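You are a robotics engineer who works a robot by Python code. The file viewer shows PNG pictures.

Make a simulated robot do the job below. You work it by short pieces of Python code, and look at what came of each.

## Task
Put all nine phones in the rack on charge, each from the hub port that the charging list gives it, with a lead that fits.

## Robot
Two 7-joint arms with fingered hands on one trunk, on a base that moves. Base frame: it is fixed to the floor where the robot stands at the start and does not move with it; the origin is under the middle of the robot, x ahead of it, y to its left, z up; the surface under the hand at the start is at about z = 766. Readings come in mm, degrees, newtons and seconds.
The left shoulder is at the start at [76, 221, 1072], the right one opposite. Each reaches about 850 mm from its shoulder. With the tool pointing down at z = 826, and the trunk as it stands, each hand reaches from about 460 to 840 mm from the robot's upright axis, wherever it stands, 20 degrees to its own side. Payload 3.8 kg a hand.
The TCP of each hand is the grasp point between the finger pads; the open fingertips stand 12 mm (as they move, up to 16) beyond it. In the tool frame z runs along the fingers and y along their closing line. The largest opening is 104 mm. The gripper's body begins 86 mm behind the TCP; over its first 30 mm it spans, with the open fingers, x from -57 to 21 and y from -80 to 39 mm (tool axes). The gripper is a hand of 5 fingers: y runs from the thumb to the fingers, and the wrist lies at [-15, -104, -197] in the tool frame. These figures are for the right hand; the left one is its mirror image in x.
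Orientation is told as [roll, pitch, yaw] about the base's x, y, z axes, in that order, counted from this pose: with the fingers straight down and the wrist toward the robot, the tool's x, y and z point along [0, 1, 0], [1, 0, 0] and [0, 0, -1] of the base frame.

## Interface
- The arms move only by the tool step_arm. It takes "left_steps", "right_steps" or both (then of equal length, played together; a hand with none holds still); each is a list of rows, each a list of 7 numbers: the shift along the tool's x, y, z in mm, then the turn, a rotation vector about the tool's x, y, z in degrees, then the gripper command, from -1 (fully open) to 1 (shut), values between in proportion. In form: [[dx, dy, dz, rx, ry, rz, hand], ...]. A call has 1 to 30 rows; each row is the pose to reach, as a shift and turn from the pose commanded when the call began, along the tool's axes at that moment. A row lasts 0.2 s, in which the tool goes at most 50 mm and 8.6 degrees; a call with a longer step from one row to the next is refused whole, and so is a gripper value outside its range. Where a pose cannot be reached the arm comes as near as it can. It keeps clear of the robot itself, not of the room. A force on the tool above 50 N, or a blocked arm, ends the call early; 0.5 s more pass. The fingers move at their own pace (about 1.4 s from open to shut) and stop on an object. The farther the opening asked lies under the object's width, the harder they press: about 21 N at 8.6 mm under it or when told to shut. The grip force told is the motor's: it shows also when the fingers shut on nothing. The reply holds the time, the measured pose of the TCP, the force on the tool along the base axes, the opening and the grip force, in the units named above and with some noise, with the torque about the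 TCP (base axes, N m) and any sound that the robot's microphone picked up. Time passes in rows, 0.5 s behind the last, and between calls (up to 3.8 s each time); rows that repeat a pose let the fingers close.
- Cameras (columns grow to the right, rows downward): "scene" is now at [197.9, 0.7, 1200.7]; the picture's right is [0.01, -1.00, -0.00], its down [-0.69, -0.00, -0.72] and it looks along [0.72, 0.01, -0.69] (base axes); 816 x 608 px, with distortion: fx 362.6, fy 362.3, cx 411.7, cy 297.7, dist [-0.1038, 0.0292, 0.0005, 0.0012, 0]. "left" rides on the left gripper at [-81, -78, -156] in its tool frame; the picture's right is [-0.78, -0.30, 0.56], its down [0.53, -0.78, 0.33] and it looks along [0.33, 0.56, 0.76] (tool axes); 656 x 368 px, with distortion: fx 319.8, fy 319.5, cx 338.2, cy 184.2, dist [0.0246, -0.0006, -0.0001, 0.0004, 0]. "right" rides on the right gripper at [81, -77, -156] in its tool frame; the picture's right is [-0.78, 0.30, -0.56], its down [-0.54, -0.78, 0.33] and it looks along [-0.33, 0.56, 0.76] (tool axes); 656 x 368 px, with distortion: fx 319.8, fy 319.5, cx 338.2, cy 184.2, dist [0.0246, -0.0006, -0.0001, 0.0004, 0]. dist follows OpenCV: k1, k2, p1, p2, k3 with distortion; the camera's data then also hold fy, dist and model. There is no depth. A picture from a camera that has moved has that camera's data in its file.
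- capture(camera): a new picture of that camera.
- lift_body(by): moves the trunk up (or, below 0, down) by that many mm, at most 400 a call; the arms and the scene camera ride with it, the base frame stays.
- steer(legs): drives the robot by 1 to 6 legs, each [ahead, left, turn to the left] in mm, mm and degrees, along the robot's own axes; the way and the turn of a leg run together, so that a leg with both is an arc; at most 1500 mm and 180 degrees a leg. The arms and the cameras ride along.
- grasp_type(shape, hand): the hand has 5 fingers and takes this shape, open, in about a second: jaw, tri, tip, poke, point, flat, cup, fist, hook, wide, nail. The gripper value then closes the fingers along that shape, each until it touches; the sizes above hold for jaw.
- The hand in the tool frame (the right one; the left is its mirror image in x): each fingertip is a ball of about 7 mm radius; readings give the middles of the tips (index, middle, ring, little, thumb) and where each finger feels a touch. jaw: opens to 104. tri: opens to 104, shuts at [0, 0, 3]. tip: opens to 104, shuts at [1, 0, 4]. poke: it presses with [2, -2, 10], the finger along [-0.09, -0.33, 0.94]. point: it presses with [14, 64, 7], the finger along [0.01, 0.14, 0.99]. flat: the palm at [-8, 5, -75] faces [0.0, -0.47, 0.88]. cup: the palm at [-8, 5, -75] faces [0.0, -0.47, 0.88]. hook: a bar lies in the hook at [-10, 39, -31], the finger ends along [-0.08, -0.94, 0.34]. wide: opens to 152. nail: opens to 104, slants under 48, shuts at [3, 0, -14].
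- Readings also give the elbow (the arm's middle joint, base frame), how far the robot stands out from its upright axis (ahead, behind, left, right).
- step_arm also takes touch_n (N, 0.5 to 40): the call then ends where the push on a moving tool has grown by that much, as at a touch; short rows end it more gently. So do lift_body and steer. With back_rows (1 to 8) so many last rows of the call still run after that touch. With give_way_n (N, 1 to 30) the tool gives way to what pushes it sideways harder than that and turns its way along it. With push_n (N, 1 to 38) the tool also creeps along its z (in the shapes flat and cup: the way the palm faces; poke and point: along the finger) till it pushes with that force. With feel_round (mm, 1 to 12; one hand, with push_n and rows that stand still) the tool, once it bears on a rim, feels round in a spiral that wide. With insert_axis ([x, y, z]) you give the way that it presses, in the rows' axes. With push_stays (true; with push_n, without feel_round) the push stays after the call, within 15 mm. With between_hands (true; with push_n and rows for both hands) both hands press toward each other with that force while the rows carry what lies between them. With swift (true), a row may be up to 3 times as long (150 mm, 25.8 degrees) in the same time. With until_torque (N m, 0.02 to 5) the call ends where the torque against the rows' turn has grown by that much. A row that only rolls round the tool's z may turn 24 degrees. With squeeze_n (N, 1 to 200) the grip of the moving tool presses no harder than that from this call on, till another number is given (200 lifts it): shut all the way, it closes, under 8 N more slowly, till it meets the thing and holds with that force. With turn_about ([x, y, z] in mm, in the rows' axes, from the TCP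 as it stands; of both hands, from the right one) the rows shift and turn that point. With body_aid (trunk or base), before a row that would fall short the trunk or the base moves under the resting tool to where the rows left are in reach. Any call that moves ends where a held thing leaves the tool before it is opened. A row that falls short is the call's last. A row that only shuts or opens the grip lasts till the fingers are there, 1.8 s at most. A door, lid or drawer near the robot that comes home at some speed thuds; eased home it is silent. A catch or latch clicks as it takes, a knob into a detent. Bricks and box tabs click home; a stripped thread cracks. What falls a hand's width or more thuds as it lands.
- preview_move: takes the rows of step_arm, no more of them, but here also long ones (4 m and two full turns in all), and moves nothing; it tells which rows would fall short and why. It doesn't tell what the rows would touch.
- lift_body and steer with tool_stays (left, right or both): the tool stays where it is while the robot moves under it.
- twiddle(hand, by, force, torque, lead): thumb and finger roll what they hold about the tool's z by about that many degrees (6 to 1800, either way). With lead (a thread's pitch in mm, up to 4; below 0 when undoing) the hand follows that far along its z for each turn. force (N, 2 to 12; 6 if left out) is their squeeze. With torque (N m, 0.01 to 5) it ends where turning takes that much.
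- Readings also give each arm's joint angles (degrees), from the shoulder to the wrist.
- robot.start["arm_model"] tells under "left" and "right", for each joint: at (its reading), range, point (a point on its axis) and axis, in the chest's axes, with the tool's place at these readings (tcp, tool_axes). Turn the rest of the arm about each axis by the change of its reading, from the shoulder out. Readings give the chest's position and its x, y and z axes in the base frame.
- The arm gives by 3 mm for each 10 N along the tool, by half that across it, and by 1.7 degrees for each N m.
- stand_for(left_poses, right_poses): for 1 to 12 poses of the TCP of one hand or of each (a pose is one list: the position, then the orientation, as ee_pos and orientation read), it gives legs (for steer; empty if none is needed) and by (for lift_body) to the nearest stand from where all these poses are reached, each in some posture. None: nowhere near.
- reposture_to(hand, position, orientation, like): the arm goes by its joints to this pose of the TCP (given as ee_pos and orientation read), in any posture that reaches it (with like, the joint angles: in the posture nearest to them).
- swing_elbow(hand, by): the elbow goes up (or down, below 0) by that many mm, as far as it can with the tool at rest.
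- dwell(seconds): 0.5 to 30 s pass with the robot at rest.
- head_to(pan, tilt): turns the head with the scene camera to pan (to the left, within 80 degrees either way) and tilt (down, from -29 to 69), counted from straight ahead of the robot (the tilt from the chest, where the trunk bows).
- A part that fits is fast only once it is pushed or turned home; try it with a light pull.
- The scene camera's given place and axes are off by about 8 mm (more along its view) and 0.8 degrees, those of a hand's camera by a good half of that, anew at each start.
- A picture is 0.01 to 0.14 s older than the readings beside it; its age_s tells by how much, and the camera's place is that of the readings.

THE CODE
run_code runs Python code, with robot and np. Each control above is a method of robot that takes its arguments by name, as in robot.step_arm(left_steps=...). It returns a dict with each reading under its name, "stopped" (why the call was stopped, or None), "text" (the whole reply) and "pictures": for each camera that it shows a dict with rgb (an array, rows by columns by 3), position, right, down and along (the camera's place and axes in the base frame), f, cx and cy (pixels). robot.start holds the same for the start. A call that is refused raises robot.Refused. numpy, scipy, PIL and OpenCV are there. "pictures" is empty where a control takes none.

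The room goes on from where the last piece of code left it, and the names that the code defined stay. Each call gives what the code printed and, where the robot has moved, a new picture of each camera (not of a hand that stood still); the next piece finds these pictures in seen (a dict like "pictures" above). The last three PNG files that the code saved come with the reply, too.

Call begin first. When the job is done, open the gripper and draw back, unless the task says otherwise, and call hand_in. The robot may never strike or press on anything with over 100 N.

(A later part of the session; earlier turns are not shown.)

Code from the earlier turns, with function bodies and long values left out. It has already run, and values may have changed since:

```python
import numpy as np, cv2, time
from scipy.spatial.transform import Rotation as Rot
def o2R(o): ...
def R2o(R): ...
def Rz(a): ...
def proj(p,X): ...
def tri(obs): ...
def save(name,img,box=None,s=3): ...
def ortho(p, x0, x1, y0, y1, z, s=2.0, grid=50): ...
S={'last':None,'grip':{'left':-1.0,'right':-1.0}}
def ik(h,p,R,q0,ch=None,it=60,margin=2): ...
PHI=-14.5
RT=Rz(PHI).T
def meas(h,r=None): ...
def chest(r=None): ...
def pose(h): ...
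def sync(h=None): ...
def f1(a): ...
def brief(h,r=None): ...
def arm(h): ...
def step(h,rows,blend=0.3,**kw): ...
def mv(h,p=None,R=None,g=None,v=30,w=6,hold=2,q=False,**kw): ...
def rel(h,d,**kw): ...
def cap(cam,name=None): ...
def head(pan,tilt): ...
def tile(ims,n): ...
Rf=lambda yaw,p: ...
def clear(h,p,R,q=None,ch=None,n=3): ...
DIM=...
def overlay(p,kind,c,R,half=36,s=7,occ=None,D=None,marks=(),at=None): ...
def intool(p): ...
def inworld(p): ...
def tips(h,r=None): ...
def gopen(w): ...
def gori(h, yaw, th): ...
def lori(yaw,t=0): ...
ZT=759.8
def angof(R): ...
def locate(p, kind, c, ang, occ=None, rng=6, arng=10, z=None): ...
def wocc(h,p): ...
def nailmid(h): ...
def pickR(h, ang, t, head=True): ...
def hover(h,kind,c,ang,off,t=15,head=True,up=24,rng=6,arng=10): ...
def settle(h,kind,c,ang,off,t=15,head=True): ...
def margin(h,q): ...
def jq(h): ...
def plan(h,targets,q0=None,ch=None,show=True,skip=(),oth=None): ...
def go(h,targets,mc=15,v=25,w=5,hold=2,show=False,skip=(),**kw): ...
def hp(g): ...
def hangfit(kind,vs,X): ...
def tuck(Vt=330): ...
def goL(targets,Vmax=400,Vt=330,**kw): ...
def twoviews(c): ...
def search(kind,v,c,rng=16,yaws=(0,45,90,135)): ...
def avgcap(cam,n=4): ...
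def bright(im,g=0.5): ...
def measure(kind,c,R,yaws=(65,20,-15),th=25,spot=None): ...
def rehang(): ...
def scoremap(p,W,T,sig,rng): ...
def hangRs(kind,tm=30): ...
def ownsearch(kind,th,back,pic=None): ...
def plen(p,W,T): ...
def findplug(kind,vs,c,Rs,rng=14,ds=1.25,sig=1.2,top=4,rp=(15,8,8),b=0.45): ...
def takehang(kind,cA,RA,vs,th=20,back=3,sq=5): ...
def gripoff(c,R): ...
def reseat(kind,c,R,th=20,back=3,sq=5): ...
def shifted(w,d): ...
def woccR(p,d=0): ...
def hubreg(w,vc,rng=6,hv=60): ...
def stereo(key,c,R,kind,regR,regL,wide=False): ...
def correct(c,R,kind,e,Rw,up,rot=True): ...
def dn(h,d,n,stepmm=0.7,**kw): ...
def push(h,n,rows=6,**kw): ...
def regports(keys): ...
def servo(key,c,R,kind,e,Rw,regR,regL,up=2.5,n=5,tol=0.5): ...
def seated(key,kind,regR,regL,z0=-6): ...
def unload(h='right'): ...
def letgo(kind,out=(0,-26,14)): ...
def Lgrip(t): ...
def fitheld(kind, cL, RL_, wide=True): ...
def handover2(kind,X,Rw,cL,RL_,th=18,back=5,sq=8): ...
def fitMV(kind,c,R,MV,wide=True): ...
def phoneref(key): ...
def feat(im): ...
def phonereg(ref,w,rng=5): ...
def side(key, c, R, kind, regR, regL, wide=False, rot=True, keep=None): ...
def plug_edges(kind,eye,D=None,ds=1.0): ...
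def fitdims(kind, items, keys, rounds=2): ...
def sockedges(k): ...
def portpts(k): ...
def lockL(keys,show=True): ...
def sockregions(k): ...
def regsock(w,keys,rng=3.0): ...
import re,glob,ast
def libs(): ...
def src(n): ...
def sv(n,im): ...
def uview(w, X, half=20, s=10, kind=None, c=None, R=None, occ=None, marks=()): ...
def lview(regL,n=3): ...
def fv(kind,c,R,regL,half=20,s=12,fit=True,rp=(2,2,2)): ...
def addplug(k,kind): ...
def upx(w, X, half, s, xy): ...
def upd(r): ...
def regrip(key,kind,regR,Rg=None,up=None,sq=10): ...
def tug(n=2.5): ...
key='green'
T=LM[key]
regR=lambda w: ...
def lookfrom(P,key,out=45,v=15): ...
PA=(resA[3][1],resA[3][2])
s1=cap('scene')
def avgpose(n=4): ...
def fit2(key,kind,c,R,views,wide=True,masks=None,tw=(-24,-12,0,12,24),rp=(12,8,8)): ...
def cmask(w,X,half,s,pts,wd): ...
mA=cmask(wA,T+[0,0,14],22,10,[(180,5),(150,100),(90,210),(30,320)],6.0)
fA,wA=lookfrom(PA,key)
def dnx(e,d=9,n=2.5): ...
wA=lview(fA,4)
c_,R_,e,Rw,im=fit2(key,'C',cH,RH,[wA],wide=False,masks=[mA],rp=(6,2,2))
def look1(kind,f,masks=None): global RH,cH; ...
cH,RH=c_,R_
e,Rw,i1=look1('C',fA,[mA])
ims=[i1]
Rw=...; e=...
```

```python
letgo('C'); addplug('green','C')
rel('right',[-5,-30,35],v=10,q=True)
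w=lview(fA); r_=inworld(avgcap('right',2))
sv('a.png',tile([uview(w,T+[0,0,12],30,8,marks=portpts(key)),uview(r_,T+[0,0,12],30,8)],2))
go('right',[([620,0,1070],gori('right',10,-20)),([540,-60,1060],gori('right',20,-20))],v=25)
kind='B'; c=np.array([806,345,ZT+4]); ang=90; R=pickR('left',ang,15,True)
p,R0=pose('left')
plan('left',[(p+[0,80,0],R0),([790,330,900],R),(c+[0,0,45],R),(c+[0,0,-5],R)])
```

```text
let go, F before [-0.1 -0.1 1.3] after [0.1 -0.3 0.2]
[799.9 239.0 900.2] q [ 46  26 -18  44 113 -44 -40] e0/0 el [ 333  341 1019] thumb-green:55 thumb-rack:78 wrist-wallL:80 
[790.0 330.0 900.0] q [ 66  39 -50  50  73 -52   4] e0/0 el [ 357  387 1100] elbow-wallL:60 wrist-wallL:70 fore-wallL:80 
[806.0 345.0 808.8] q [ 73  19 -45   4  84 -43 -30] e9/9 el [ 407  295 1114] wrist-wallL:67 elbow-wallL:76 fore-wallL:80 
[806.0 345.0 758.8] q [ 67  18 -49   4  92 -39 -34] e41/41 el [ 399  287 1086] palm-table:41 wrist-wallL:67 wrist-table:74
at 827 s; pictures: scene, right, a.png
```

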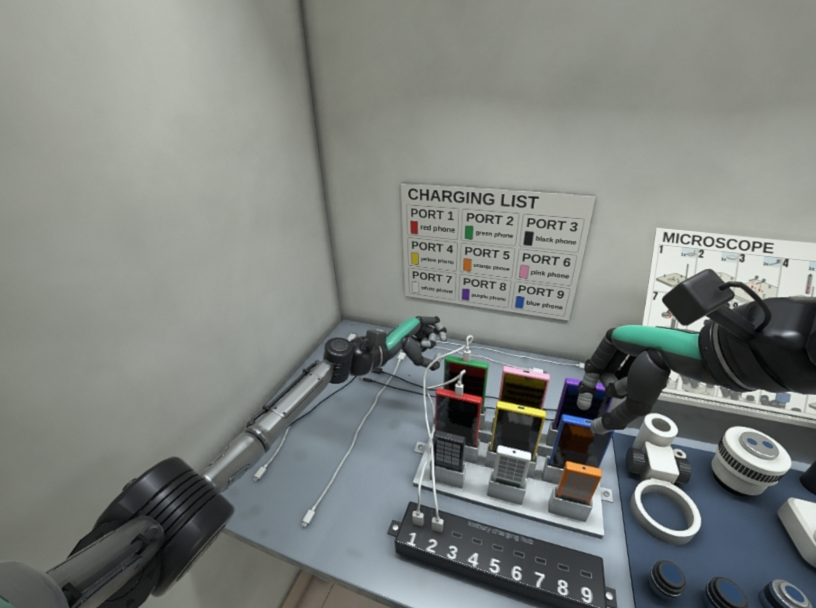

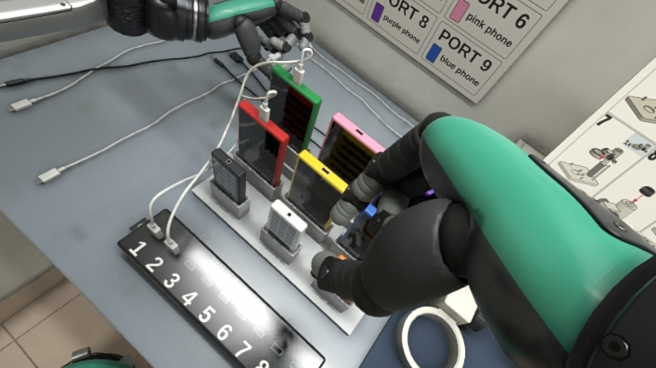

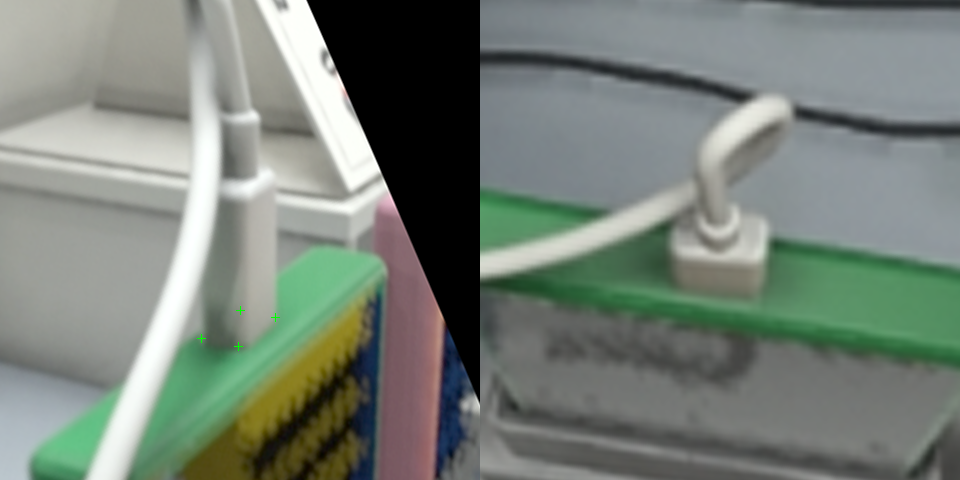

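```python
r=S['last']; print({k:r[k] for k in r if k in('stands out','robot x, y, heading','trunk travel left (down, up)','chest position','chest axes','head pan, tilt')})
for n in ['fk','ik','chest','totable','sync','meas','margin','arm']: src(n)
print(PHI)
```

```text
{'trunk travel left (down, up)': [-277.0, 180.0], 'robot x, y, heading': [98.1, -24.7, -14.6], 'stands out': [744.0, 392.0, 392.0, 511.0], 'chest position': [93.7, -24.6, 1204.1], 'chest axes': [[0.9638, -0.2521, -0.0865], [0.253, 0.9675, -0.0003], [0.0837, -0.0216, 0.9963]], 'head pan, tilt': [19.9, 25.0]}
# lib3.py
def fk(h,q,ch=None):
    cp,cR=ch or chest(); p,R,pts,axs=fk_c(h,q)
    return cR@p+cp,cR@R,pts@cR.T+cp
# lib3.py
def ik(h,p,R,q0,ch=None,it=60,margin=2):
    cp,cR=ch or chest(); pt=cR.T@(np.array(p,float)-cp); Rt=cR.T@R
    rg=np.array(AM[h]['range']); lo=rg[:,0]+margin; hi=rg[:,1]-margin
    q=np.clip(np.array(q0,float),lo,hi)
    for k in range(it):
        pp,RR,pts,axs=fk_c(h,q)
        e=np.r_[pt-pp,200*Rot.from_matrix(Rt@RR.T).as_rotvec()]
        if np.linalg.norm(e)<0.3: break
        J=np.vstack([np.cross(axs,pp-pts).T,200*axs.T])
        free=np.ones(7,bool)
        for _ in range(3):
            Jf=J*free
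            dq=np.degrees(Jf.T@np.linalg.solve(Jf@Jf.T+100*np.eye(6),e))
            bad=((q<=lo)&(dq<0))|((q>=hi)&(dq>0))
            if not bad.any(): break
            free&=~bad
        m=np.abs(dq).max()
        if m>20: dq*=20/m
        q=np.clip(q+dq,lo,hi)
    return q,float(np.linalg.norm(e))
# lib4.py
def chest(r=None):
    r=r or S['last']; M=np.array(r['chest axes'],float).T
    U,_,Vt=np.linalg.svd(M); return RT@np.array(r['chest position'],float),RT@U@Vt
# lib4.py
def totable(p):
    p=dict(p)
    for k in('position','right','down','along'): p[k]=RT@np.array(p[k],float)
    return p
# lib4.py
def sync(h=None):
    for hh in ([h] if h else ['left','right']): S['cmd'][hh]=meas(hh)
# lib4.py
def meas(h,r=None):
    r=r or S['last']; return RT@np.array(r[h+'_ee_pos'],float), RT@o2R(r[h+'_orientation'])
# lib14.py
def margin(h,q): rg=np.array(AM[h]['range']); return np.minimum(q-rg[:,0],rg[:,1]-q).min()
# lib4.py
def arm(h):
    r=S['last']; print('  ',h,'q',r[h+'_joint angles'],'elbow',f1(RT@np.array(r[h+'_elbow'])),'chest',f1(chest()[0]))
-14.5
at 827 s; pictures: none, as the robot has not moved
```

```python
p,R0=pose('left')
goL([(p+[-10,70,20],R0),([700,320,960],Rf(0,30))],v=20)
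head(0,69); s1=cap('scene'); head(20,25)
sv('a.png',s1['rgb'])
sv('b.png',tile([ortho(s1,0,900,-600,600,0,0.6,100),ortho(s1,0,900,-600,600,300,0.6,100)],2))
print(s1['position'],s1['along'])
```

```text
L p [791.1 228.8 919.3] o [-54.3 -23.4 4.3] F [0.1 -0.7 -0.5] gap 28.1 gf 0.0 {"left joints allow a turn about the tool's z of": [20.0, -10.0]} 
   err 1.5 mm 58.1 deg
Traceback (most recent call last):
  File "code166", line 2, in <module>
    goL([(p+[-10,70,20],R0),([700,320,960],Rf(0,30))],v=20)
    ~~~^^^^^^^^^^^^^^^^^^^^^^^^^^^^^^^^^^^^^^^^^^^^^^^^^^^^
RuntimeError: move ended short
at 828 s; pictures: scene, left
```

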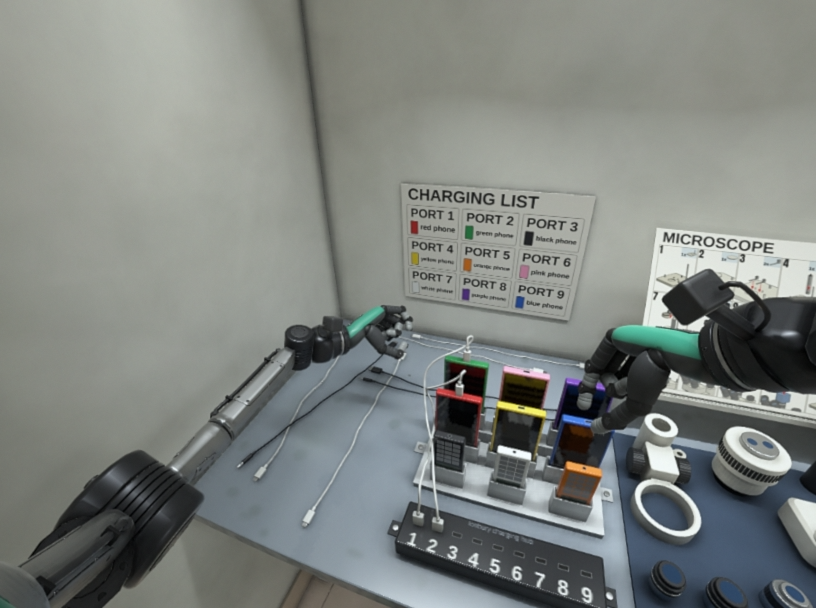

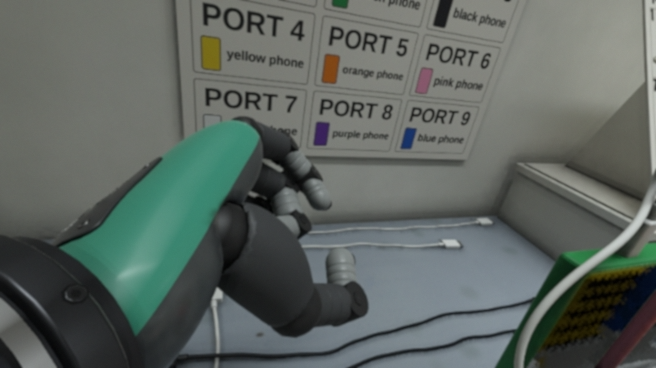

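```python
src('o2R')
G=set()
for f in libs():
    for node in ast.parse(open(f).read()).body:
        if isinstance(node,ast.Assign):
            for t in node.targets:
                for n in ast.walk(t):
                    if isinstance(n,ast.Name): G.add(n.id)
            if any(isinstance(t,ast.Name) and t.id=='R0' for t in node.targets): print(ast.unparse(node)); exec(ast.unparse(node))
print(sorted(G)); print(R0)
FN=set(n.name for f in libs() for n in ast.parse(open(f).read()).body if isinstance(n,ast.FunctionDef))
print('shadowed:',[n for n in FN if not callable(globals().get(n))])
sync(); brief('left'); brief('right'); print(pose('left')[1]-PA[1])
```

```text
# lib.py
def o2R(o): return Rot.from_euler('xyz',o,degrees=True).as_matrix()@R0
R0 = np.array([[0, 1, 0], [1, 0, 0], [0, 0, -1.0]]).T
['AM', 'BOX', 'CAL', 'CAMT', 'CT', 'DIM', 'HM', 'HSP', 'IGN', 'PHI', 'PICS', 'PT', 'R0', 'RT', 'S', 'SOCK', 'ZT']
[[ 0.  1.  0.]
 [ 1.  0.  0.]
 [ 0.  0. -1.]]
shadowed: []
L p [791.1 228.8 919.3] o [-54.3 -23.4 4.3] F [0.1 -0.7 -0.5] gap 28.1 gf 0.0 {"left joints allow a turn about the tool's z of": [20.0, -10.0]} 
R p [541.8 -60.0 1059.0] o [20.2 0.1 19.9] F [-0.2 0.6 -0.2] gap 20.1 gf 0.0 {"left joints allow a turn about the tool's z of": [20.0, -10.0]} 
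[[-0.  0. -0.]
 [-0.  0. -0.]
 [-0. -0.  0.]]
at 828 s; pictures: none, as the robot has not moved
```

```python
goL([([700,320,960],Rf(0,30))],v=20)
head(0,69); s1=cap('scene'); head(20,25)
sv('a.png',s1['rgb'])
sv('b.png',tile([ortho(s1,0,900,-600,600,0,0.6,100),ortho(s1,0,900,-600,600,300,0.6,100)],2))
print(s1['position'],s1['along'])
```

```text
[ 192.45   -3.42 1292.43] [ 0.28 -0.02 -0.96]
at 836 s; pictures: scene, left, a.png, b.png
```

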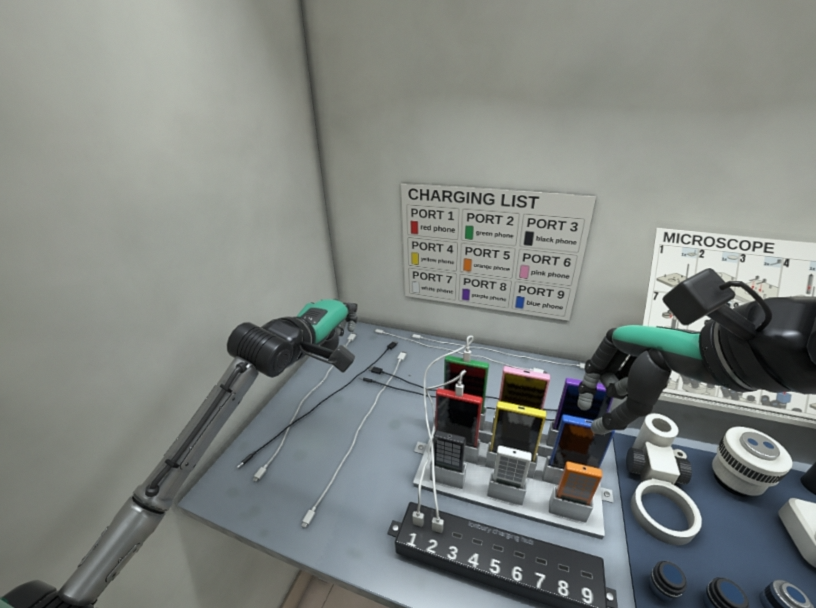

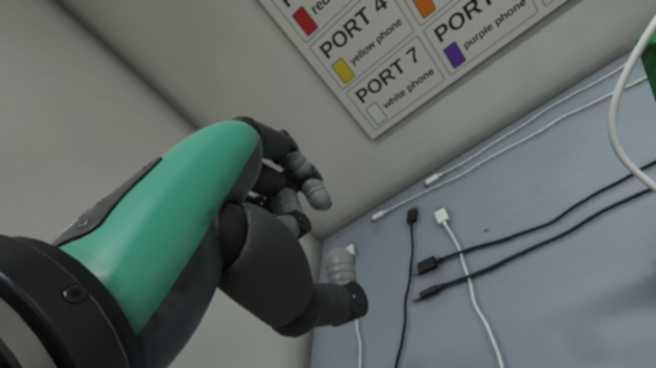

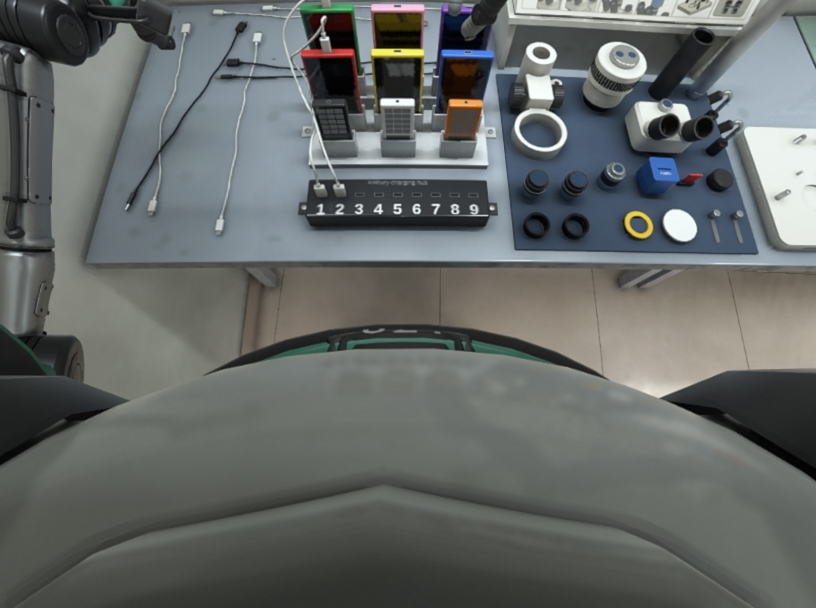

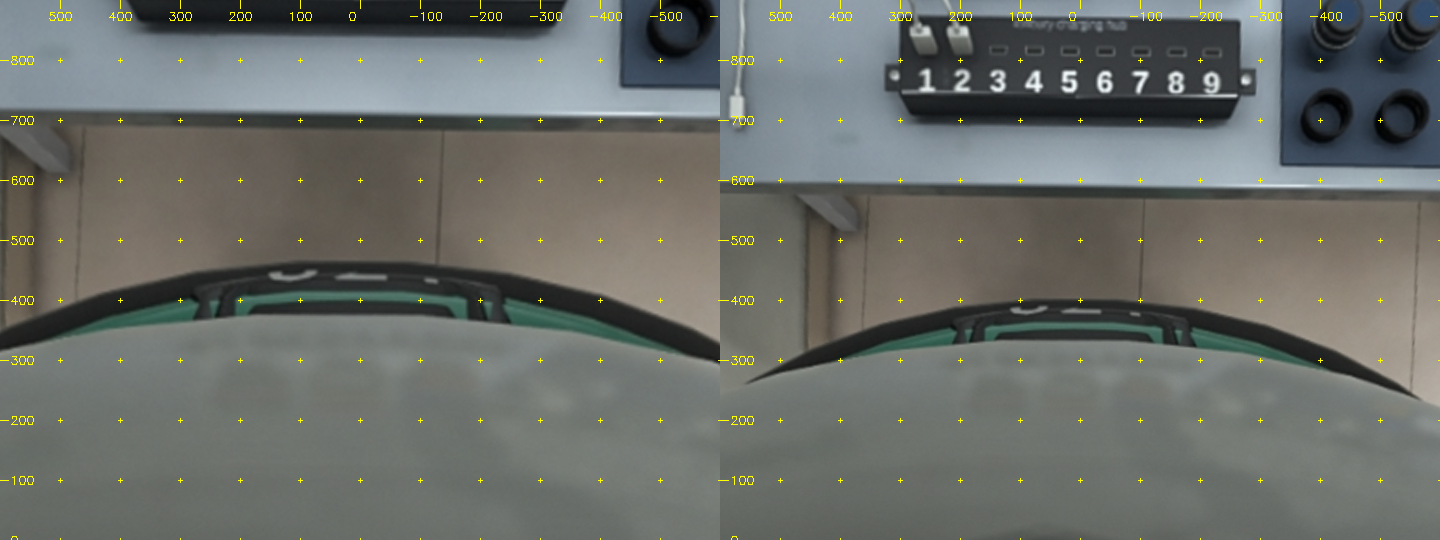

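```python
rng=np.random.default_rng(1); X=np.array([230,0,740.]); out=[]; pR,RR_=pose('right'); q0=jq('right'); fr=intool(cap('right'))
for i in range(4000):
    p=np.array([rng.uniform(400,560),rng.uniform(-380,-150),rng.uniform(950,1100)]); R=o2R([rng.uniform(-40,60),rng.uniform(-10,70),rng.uniform(0,110)])
    Xt=R.T@(X-p); cz=(Xt-fr['position'])@fr['along']
    if cz<200: continue
    uv=proj(fr,Xt)
    if not(60<uv[0]<300 and 40<uv[1]<330): continue
    q,e=ik('right',p,R,q0,it=25)
    if e>1 or margin('right',q)<5 or clear('right',p,R,q,n=1)[0][0]<50: continue
    out.append((np.degrees(Rot.from_matrix(RR_.T@R).magnitude()),p,R,q,uv,p+R@fr['position']))
out.sort(key=lambda o:o[0])
for o in out[:8]: print(round(o[0]),f1(o[1]),f1(R2o(o[2])),np.round(o[3]),np.round(o[4]),np.round(o[5]))
```

```text
10 [407.1 -282.9 1082.1] [23.6 6.2 27.7] [ 57. 117. -47. 132. 135. -57.  -8.] [ 80. 237.] [ 348. -301. 1260.]
14 [458.1 -263.1 1060.9] [28.9 10.8 22.7] [ 45. 101. -36. 124. 124. -59.   9.] [ 78. 288.] [ 417. -285. 1243.]
16 [430.6 -290.5 1030.3] [29.4 13.0 20.9] [ 46. 110. -46. 126. 129. -54.   1.] [ 77. 259.] [ 396. -310. 1214.]
16 [488.2 -155.8 1086.9] [22.7 11.8 31.2] [ 64.  66. -42. 122.  99. -82.  30.] [ 86. 308.] [ 444. -167. 1270.]
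17 [467.7 -264.1 1017.4] [31.6 12.2 19.5] [ 40.  99. -40. 122. 121. -54.  10.] [ 66. 308.] [ 432. -290. 1201.]
17 [440.2 -305.5 1006.6] [35.7 3.9 26.9] [ 47. 108. -57. 119. 144. -51. -24.] [ 76. 272.] [ 391. -359. 1180.]
18 [424.7 -262.6 971.6] [31.7 12.1 14.8] [ 41. 110. -54. 132. 123. -38.   6.] [ 62. 302.] [ 387. -286. 1155.]
18 [426.3 -302.4 1081.7] [27.5 6.6 35.9] [ 50. 109. -42. 121. 138. -66. -17.] [104. 216.] [ 378. -338. 1260.]
at 836 s; pictures: none, as the robot has not moved
```

```python
PR0=pose('right')
go('right',([470,-260,1030],o2R([35,15,30])),v=25,show=True)
rr=inworld(cap('right')); im=bright(rr['rgb'],0.7).copy()
for U in (200,250,300,350,418):
    P=proj(rr,np.array([[U,v,750] for v in range(-150,200,25)]))
    for u in P: cv2.circle(im,(int(u[0]),int(u[1])),1,(255,0,0),-1)
    cv2.putText(im,str(U),(int(P[-1][0]),int(P[-1][1])),0,0.35,(255,255,0),1)
save('a.png',im,s=2)
```

```text
[470.0 -260.0 1030.0] q [ 46  88 -39 114 121 -70   6] e0/0 el [ 171 -513 1195] index-blue:162 curl-mic2:167 index-yellow:167
at 838 s; pictures: scene, right, a.png
```

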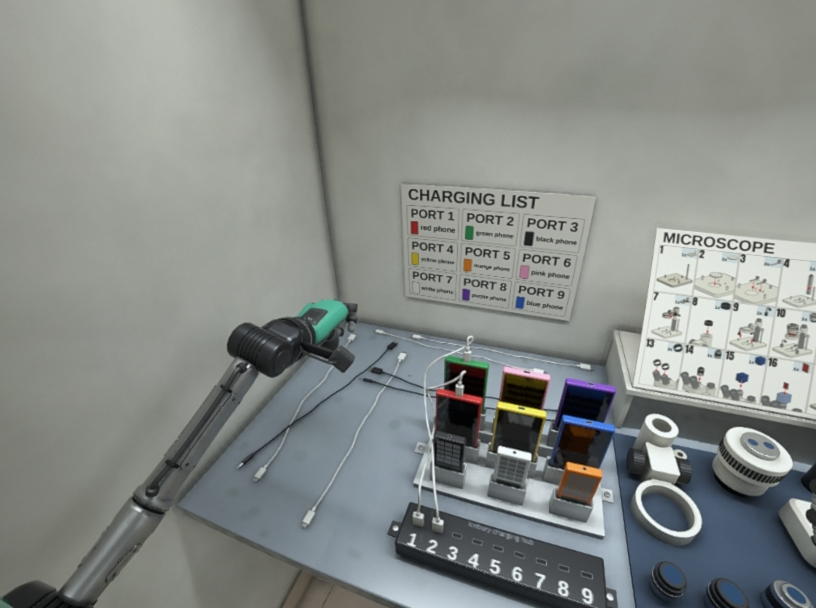

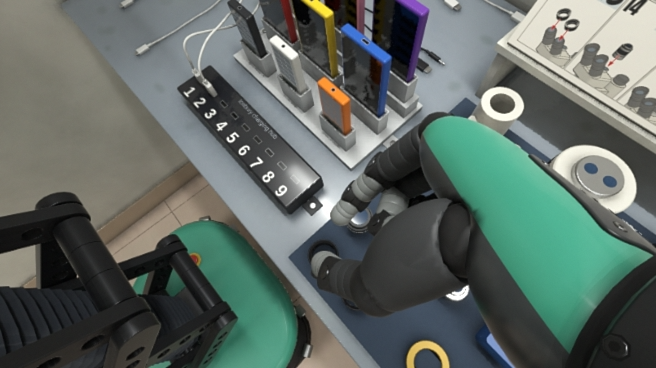

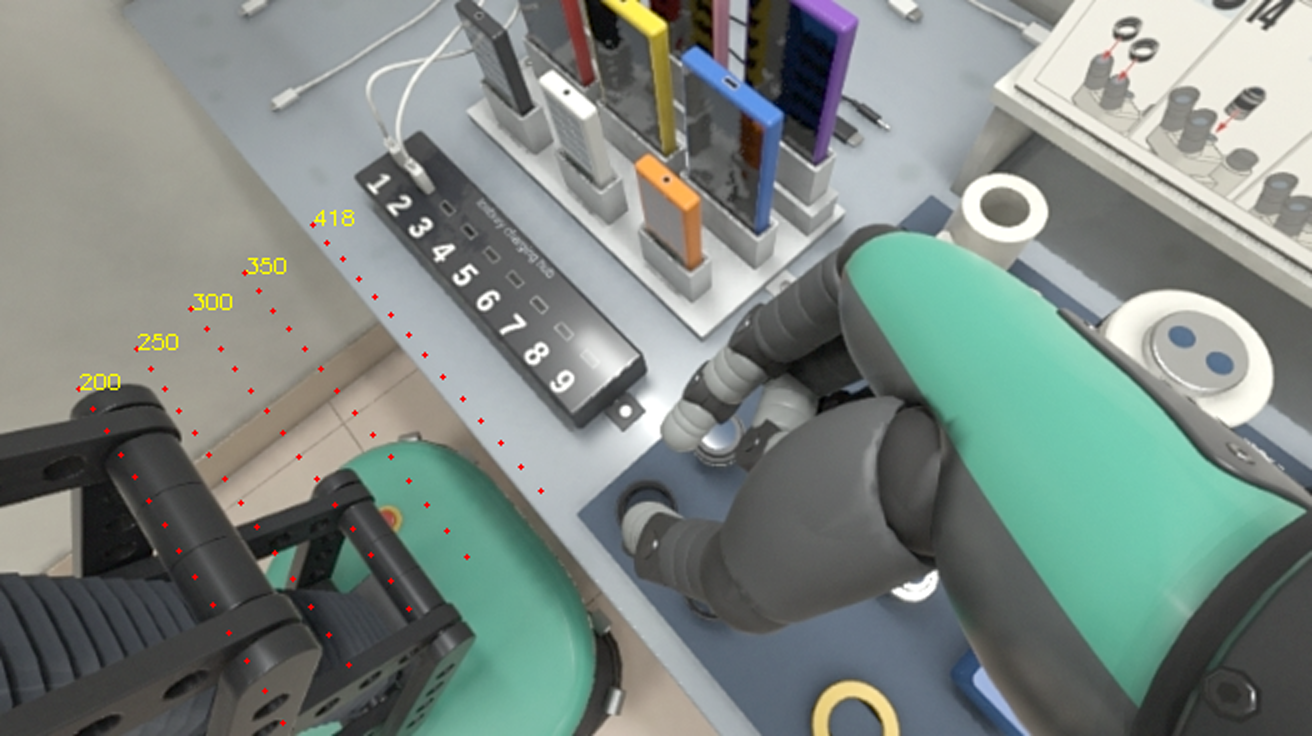

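```python
k1=rr
go('right',([400,-330,960],o2R([40,10,30])),v=25,show=True)
k2=inworld(cap('right')); save('a.png',bright(k2['rgb'],0.7),s=2); print(k1['position'],k2['position'])
```

```text
[400.0 -330.0 960.0] q [ 40 109 -60 115 147 -55 -32] e0/0 el [ 108 -507 1266] index-mic1:141 curl-mic1:145 palm-mic2:151 
[ 451.43 -299.5  1214.66] [ 372.82 -390.44 1137.11]
at 840 s; pictures: scene, right, a.png
```

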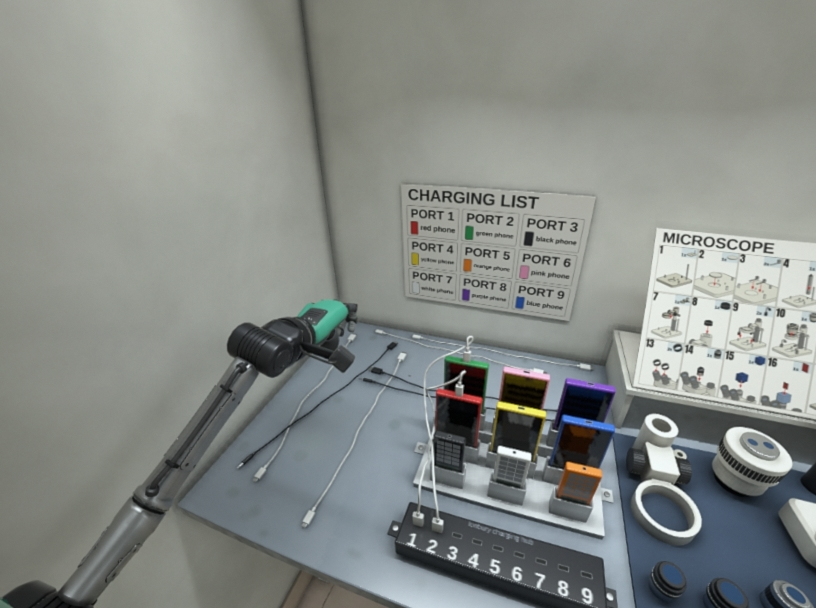

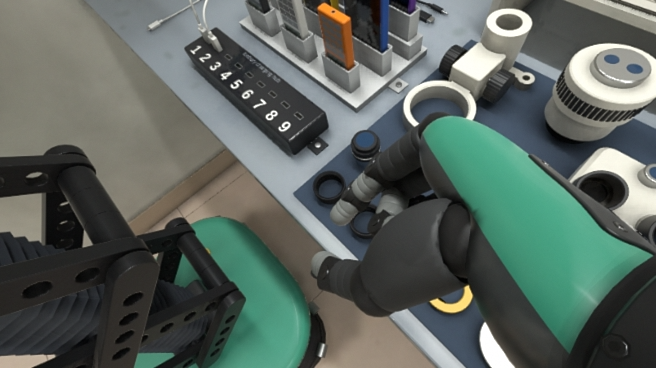

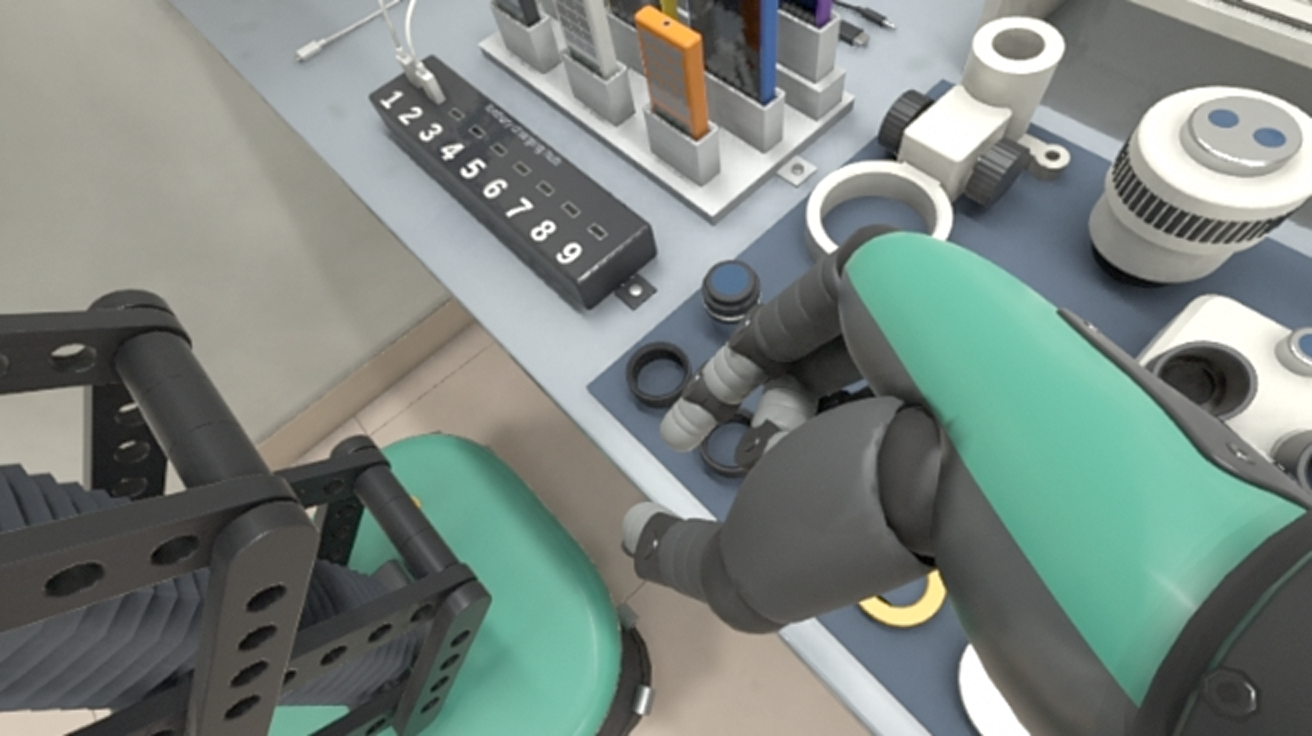

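```python
for a,b in[((115,402),(130,305)),((338,482),(355,448)),((285,668),(268,545)),((455,635),(468,595))]:
    print(tri([(k1,np.array(a)/2),(k2,np.array(b)/2)]))
cp,cR=chest()
for nm,c,ang in[('B2',[806,345],90),('B3',[843,340],83),('W5',[990,398],85),('W6',[995,292],85)]:
  for du,dz in[(0,-120),(60,0),(60,-120),(100,0),(100,-120),(120,-120),(100,-200)]:
    R=pickR('left',ang,15,True); p=np.array([c[0],c[1],ZT+8.5])-R@nailmid('left')
    q,e=ik('left',p,R,[50,20,-20,50,50,-50,0],(cp+[du,0,dz],cR)); print(nm,du,dz,np.round(q),round(e),end=' | ')
  print()
```

```text
(array([226.56, 123.48, 770.86]), [0.02459524397031836, 0.024122585978490072])
(array([221.78, 127.63, 456.55]), [0.1986496746637235, 0.19870797772036947])
(array([ 223.23, -127.93,  769.42]), [3.1829660449046204, 3.2949402616104253])
(array([ 225.83, -113.52,  459.58]), [0.6274105303909123, 0.6519396005267837])
B2 0 -120 [ 64.  25. -20.  32.  52. -56. -13.] 0 | B2 60 0 [ 45.  27. -17.  42.  56. -47. -15.] 0 | B2 60 -120 [ 45.  35. -17.  64.  53. -62.   0.] 0 | B2 100 0 [ 33.  33. -16.  60.  55. -49.  -7.] 0 | B2 100 -120 [ 35.  40. -13.  77.  54. -64.   5.] 0 | B2 120 -120 [ 30.  42. -11.  83.  55. -64.   8.] 0 | B2 100 -200 [ 40.  42. -12.  82.  55. -73.  10.] 0 | 
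B3 0 -120 [ 78.  18. -31.   6.  66. -52. -32.] 41 | B3 60 0 [ 58.  24. -33.  24.  75. -45. -30.] 26 | B3 60 -120 [ 59.  28. -19.  41.  57. -61. -17.] 0 | B3 100 0 [ 48.  26. -18.  37.  62. -50. -26.] 0 | B3 100 -120 [ 46.  34. -16.  61.  57. -64.  -9.] 0 | B3 120 -120 [ 41.  37. -15.  68.  58. -65.  -6.] 0 | B3 100 -200 [ 51.  37. -16.  67.  57. -73.  -4.] 0 | 
W5 0 -120 [ 74.  18. -58.  10.  97. -34. -30.] 176 | W5 60 0 [ 65.  15. -54.   5. 106. -31. -45.] 176 | W5 60 -120 [ 76.  20. -48.  10.  84. -40. -30.] 118 | W5 100 0 [ 64.  20. -54.  10. 102. -31. -40.] 122 | W5 100 -120 [ 76.  22. -42.  10.  78. -45. -31.] 83 | W5 120 -120 [ 76.  23. -39.  10.  76. -47. -31.] 67 | W5 100 -200 [ 84.  22. -36.  10.  68. -52. -27.] 69 | 
W6 0 -120 [ 77.  12. -70.   7.  99. -28. -20.] 139 | W6 60 0 [ 65.  13. -68.  10. 105. -24. -28.] 135 | W6 60 -120 [ 76.  14. -58.  10.  87. -37. -20.] 100 | W6 100 0 [ 65.   9. -61.   4. 105. -34. -36.] 144 | W6 100 -120 [ 77.  15. -50.  10.  80. -42. -21.] 63 | W6 120 -120 [ 77.  15. -47.  10.  77. -44. -21.] 46 | W6 100 -200 [ 84.  15. -42.  10.  68. -50. -17.] 49 |
at 840 s; pictures: none, as the robot has not moved
```

```python
def basepose():
    x,y,h=S['last']['robot x, y, heading']; return RT@np.array([x,y,0.]),h-PHI
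def drive(U,V=0.0):
    p,h=basepose(); d=Rz(-h)@np.array([U-p[0],V-p[1],0]); r=upd(robot.steer(legs=[[float(d[0]),float(d[1]),float(-h) if abs(h)>0.5 else 0.0]])); sync()
    print('base',f1(basepose()[0][:2]),'%.1f'%basepose()[1],r['stopped'] or '')
print(basepose())
go('right',[([470,-260,1030],o2R([35,15,30])),([480,-130,1070],gori('right',20,-20))],v=25)
goL(([680,320,920],lori(0,10)),v=20)
drive(200)
DIM['B'].update(L=21,W=7.8,H=7.8,sw=3.6,sh=3.6,sl=9.5,rl=8,rr=2.2)
kind='B'; c=np.array([806,345,ZT+4]); ang=90; R=pickR('left',ang,15,True)
goL([(c+[0,0,50],R)],v=20,show=True)
cc,ang,im=hover('left',kind,c,ang,6); sv('a.png',im); arm('left')
```

```text
(array([101.16,   0.65,   0.  ]), -0.09999999999999964)
base [202.2 -2.1] -0.2 
[806.0 345.0 813.8] q [ 31  31  -5  71  47 -61  -4] e0/0 el [376 366 985] wrist-wallL:67 elbow-wallL:69 fore-wallL:77 
plug [806.2 338.6 763.7] ang 85.9 sc 1.24
   left q [32.2, 29.3, -5.6, 63.5, 48.6, -56.6, -8.5] elbow [380.8 358.3 985.2] chest [195.8 -2.5 1202.3]
at 851 s; pictures: scene, right, left, a.png
```

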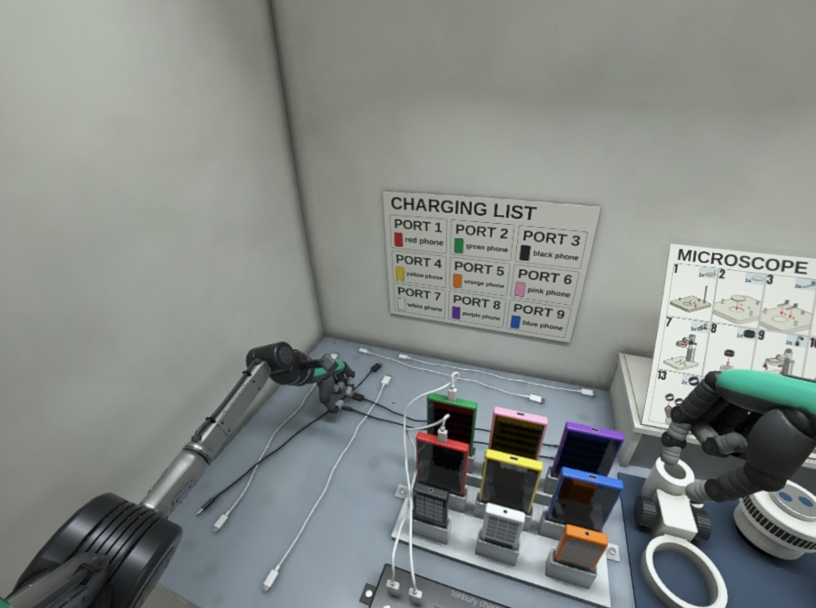

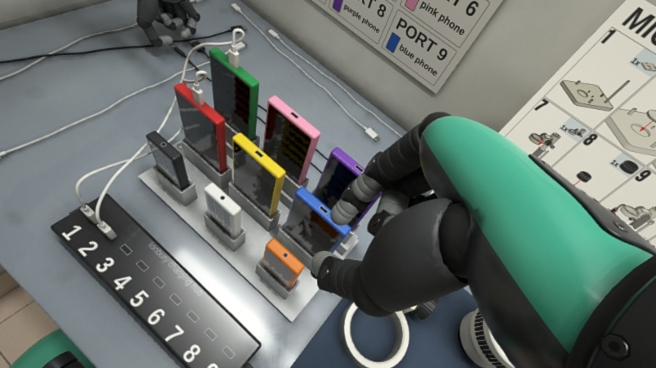

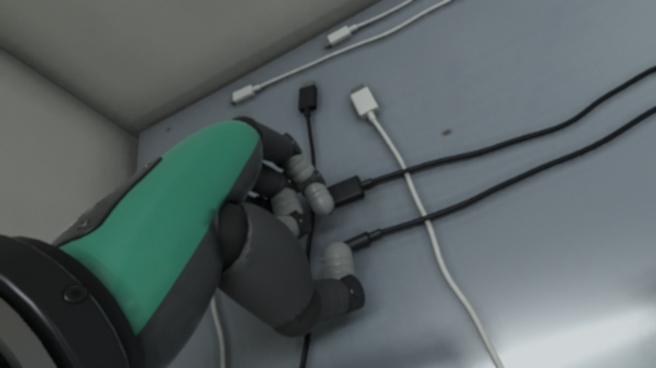

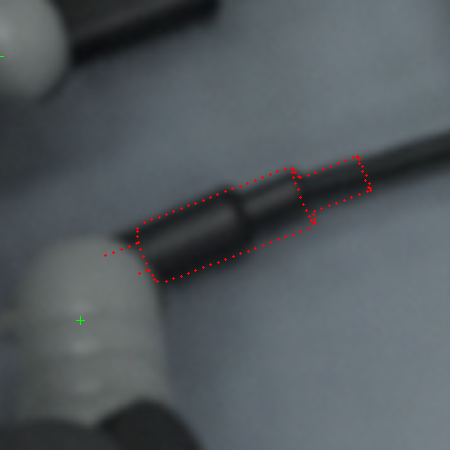

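```python
cc=cc+Rz(ang)@[8,0,0]
cc,RR,d,im=settle('left',kind,cc,ang%360,6)
l=inworld(avgcap('left',4)); l['rgb']=bright(l['rgb'],0.6)
sv('a.png',tile([im,uview(l,cc,22,10,'B',cc,RR)],2))
```

```text
touch [[0.3, 28.2, -10.3], None, None, None, None] mid [808.5 352.0 772.5] mid in plug [7.1 -4.6 4.6] ang 89.7 sc 1.14
at 853 s; pictures: scene, left, a.png
```

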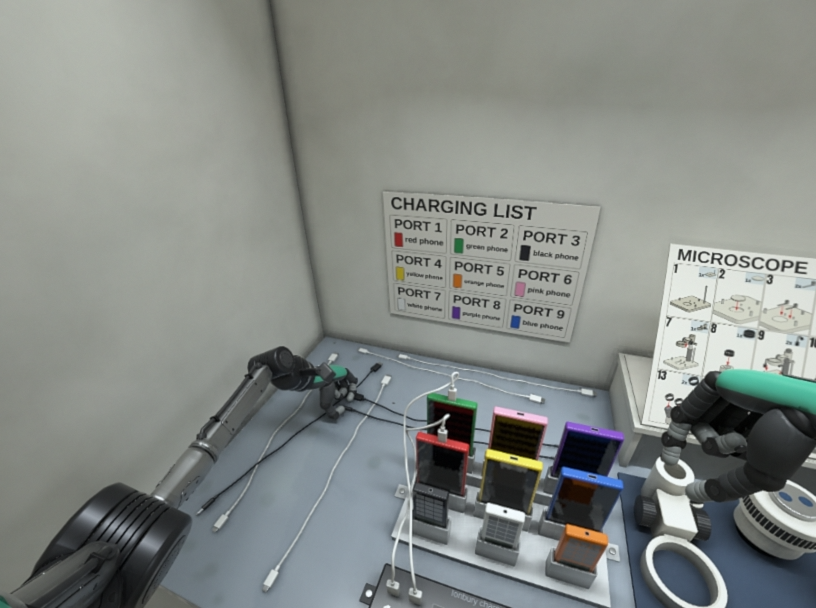

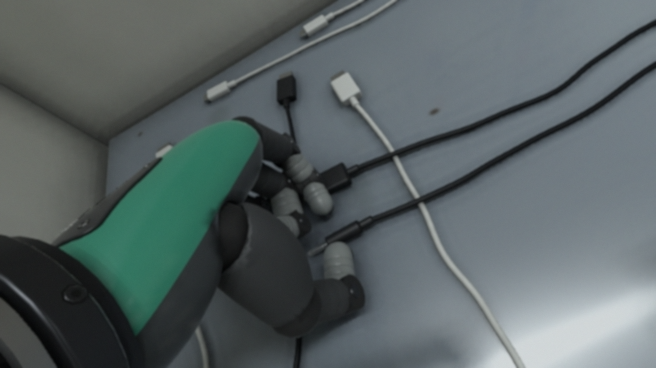

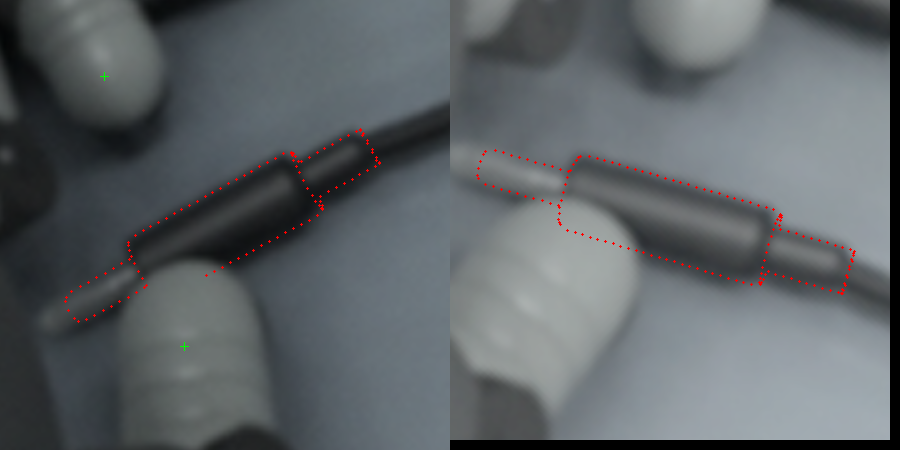

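```python
DIM['B'].update(sl=12.5)
p=cap('left'); cc,RR,sc=locate(inworld(p),kind,cc+[3,1,0],ang,wocc('left',p),2,0); print(cc,angof(RR),sc)
rel('left',[0,0,6],v=6,q=True,hold=0); mv('left',g=gopen(17),hold=3,q=True); print(tips('left'))
cc,RR,d,im=settle('left',kind,cc,angof(RR)%360,6)
sv('a.png',im)
```

```text
[805.94 346.26 763.7 ] 89.7096528108692 1.1114230820523656
(array([ -3.3,  15.5, -13.8]), array([ -3.3, -16.6, -14.9]))
touch [[0.8, 33.4, -15.8], None, None, None, None] mid [806.6 351.8 773.4] mid in plug [6.8 -2.4 4.6] ang 89.5 sc 1.18
at 859 s; pictures: scene, left, a.png
```

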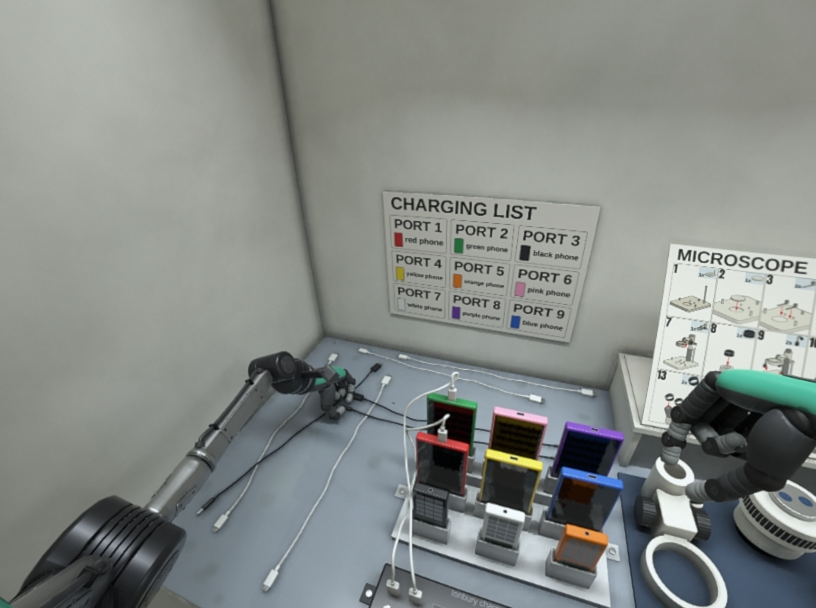

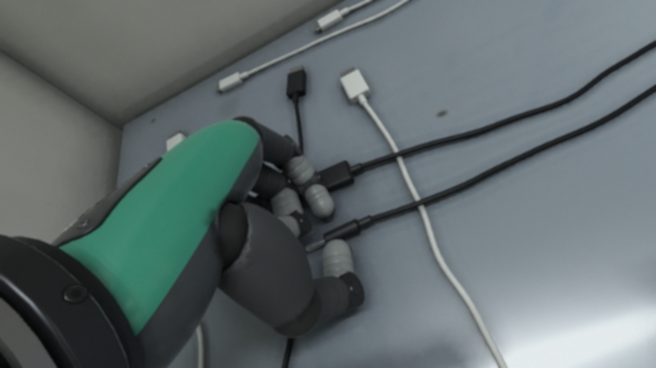

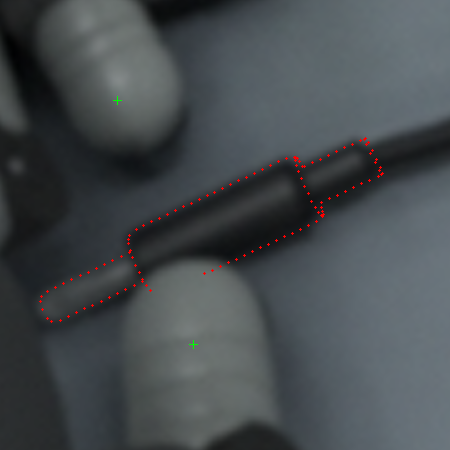

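```python
rel('left',[0,0,0.8],q=True,hold=0); rel('left',[-6,0,0],v=2,q=True,hold=1)
r=dn('left',6,2.0,0.7); brief('left'); print('mid z',(meas('left')[0]+meas('left')[1]@nailmid('left'))[2])
rel('left',[-6,0,0.5],v=2,q=True,hold=1)
r=dn('left',6,2.0,0.7); brief('left'); print('mid z',(meas('left')[0]+meas('left')[1]@nailmid('left'))[2])
rel('left',[0,0,1],q=True,hold=0); rel('left',[-18,0,0],v=3,q=True,hold=2); brief('left')
p=cap('left'); mid=meas('left')[0]+meas('left')[1]@nailmid('left'); print(mid)
cc,RR,sc=locate(inworld(p),kind,mid+[4,-6,0],100,wocc('left',p),4,20); print(cc,angof(RR),sc)
sv('a.png',overlay(inworld(p),kind,cc,RR,45,5,wocc('left',p)))
```

```text
L p [800.9 353.2 753.6] o [-15.0 -0.3 -0.4] F [-0.7 0.6 1.9] gap 16.7 gf 0.0 {'left_touch': [None, None, None, None, [2.0, -17.4, -7.1]], "left joints allow a turn about the tool's z of": [40.0, -100.0], 'stopped in row 9 (left hand)': "the force on the tool changed by as much as was asked; the commanded pose now lies on the row's line, as far along as the tool got"} STOP stopped in row 9 (left hand): the force on the tool changed by as much as was asked; the commanded pose now lies on the row's line, as far along as the tool got
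mid z 768.5716963257108
L p [794.3 352.7 753.5] o [-15.0 -0.3 -0.4] F [1.2 -0.2 1.1] gap 16.9 gf 0.0 {'left_touch': [None, None, None, None, [1.5, -18.5, -6.9]], "left joints allow a turn about the tool's z of": [40.0, -100.0], 'stopped in row 3 (left hand)': "the force on the tool changed by as much as was asked; the commanded pose now lies on the row's line, as far along as the tool got"} STOP stopped in row 3 (left hand): the force on the tool changed by as much as was asked; the commanded pose now lies on the row's line, as far along as the tool got
mid z 768.4716963257108
L p [775.8 351.9 754.9] o [-15.0 -0.4 -0.4] F [0.1 0.1 -0.0] gap 16.9 gf 0.1 {"left joints allow a turn about the tool's z of": [50.0, -110.0]} 
[775.02 352.77 769.87]
[781.97 344.74 763.7 ] 110.2344880174102 1.1904661467984283
at 868 s; pictures: scene, left, a.png
```

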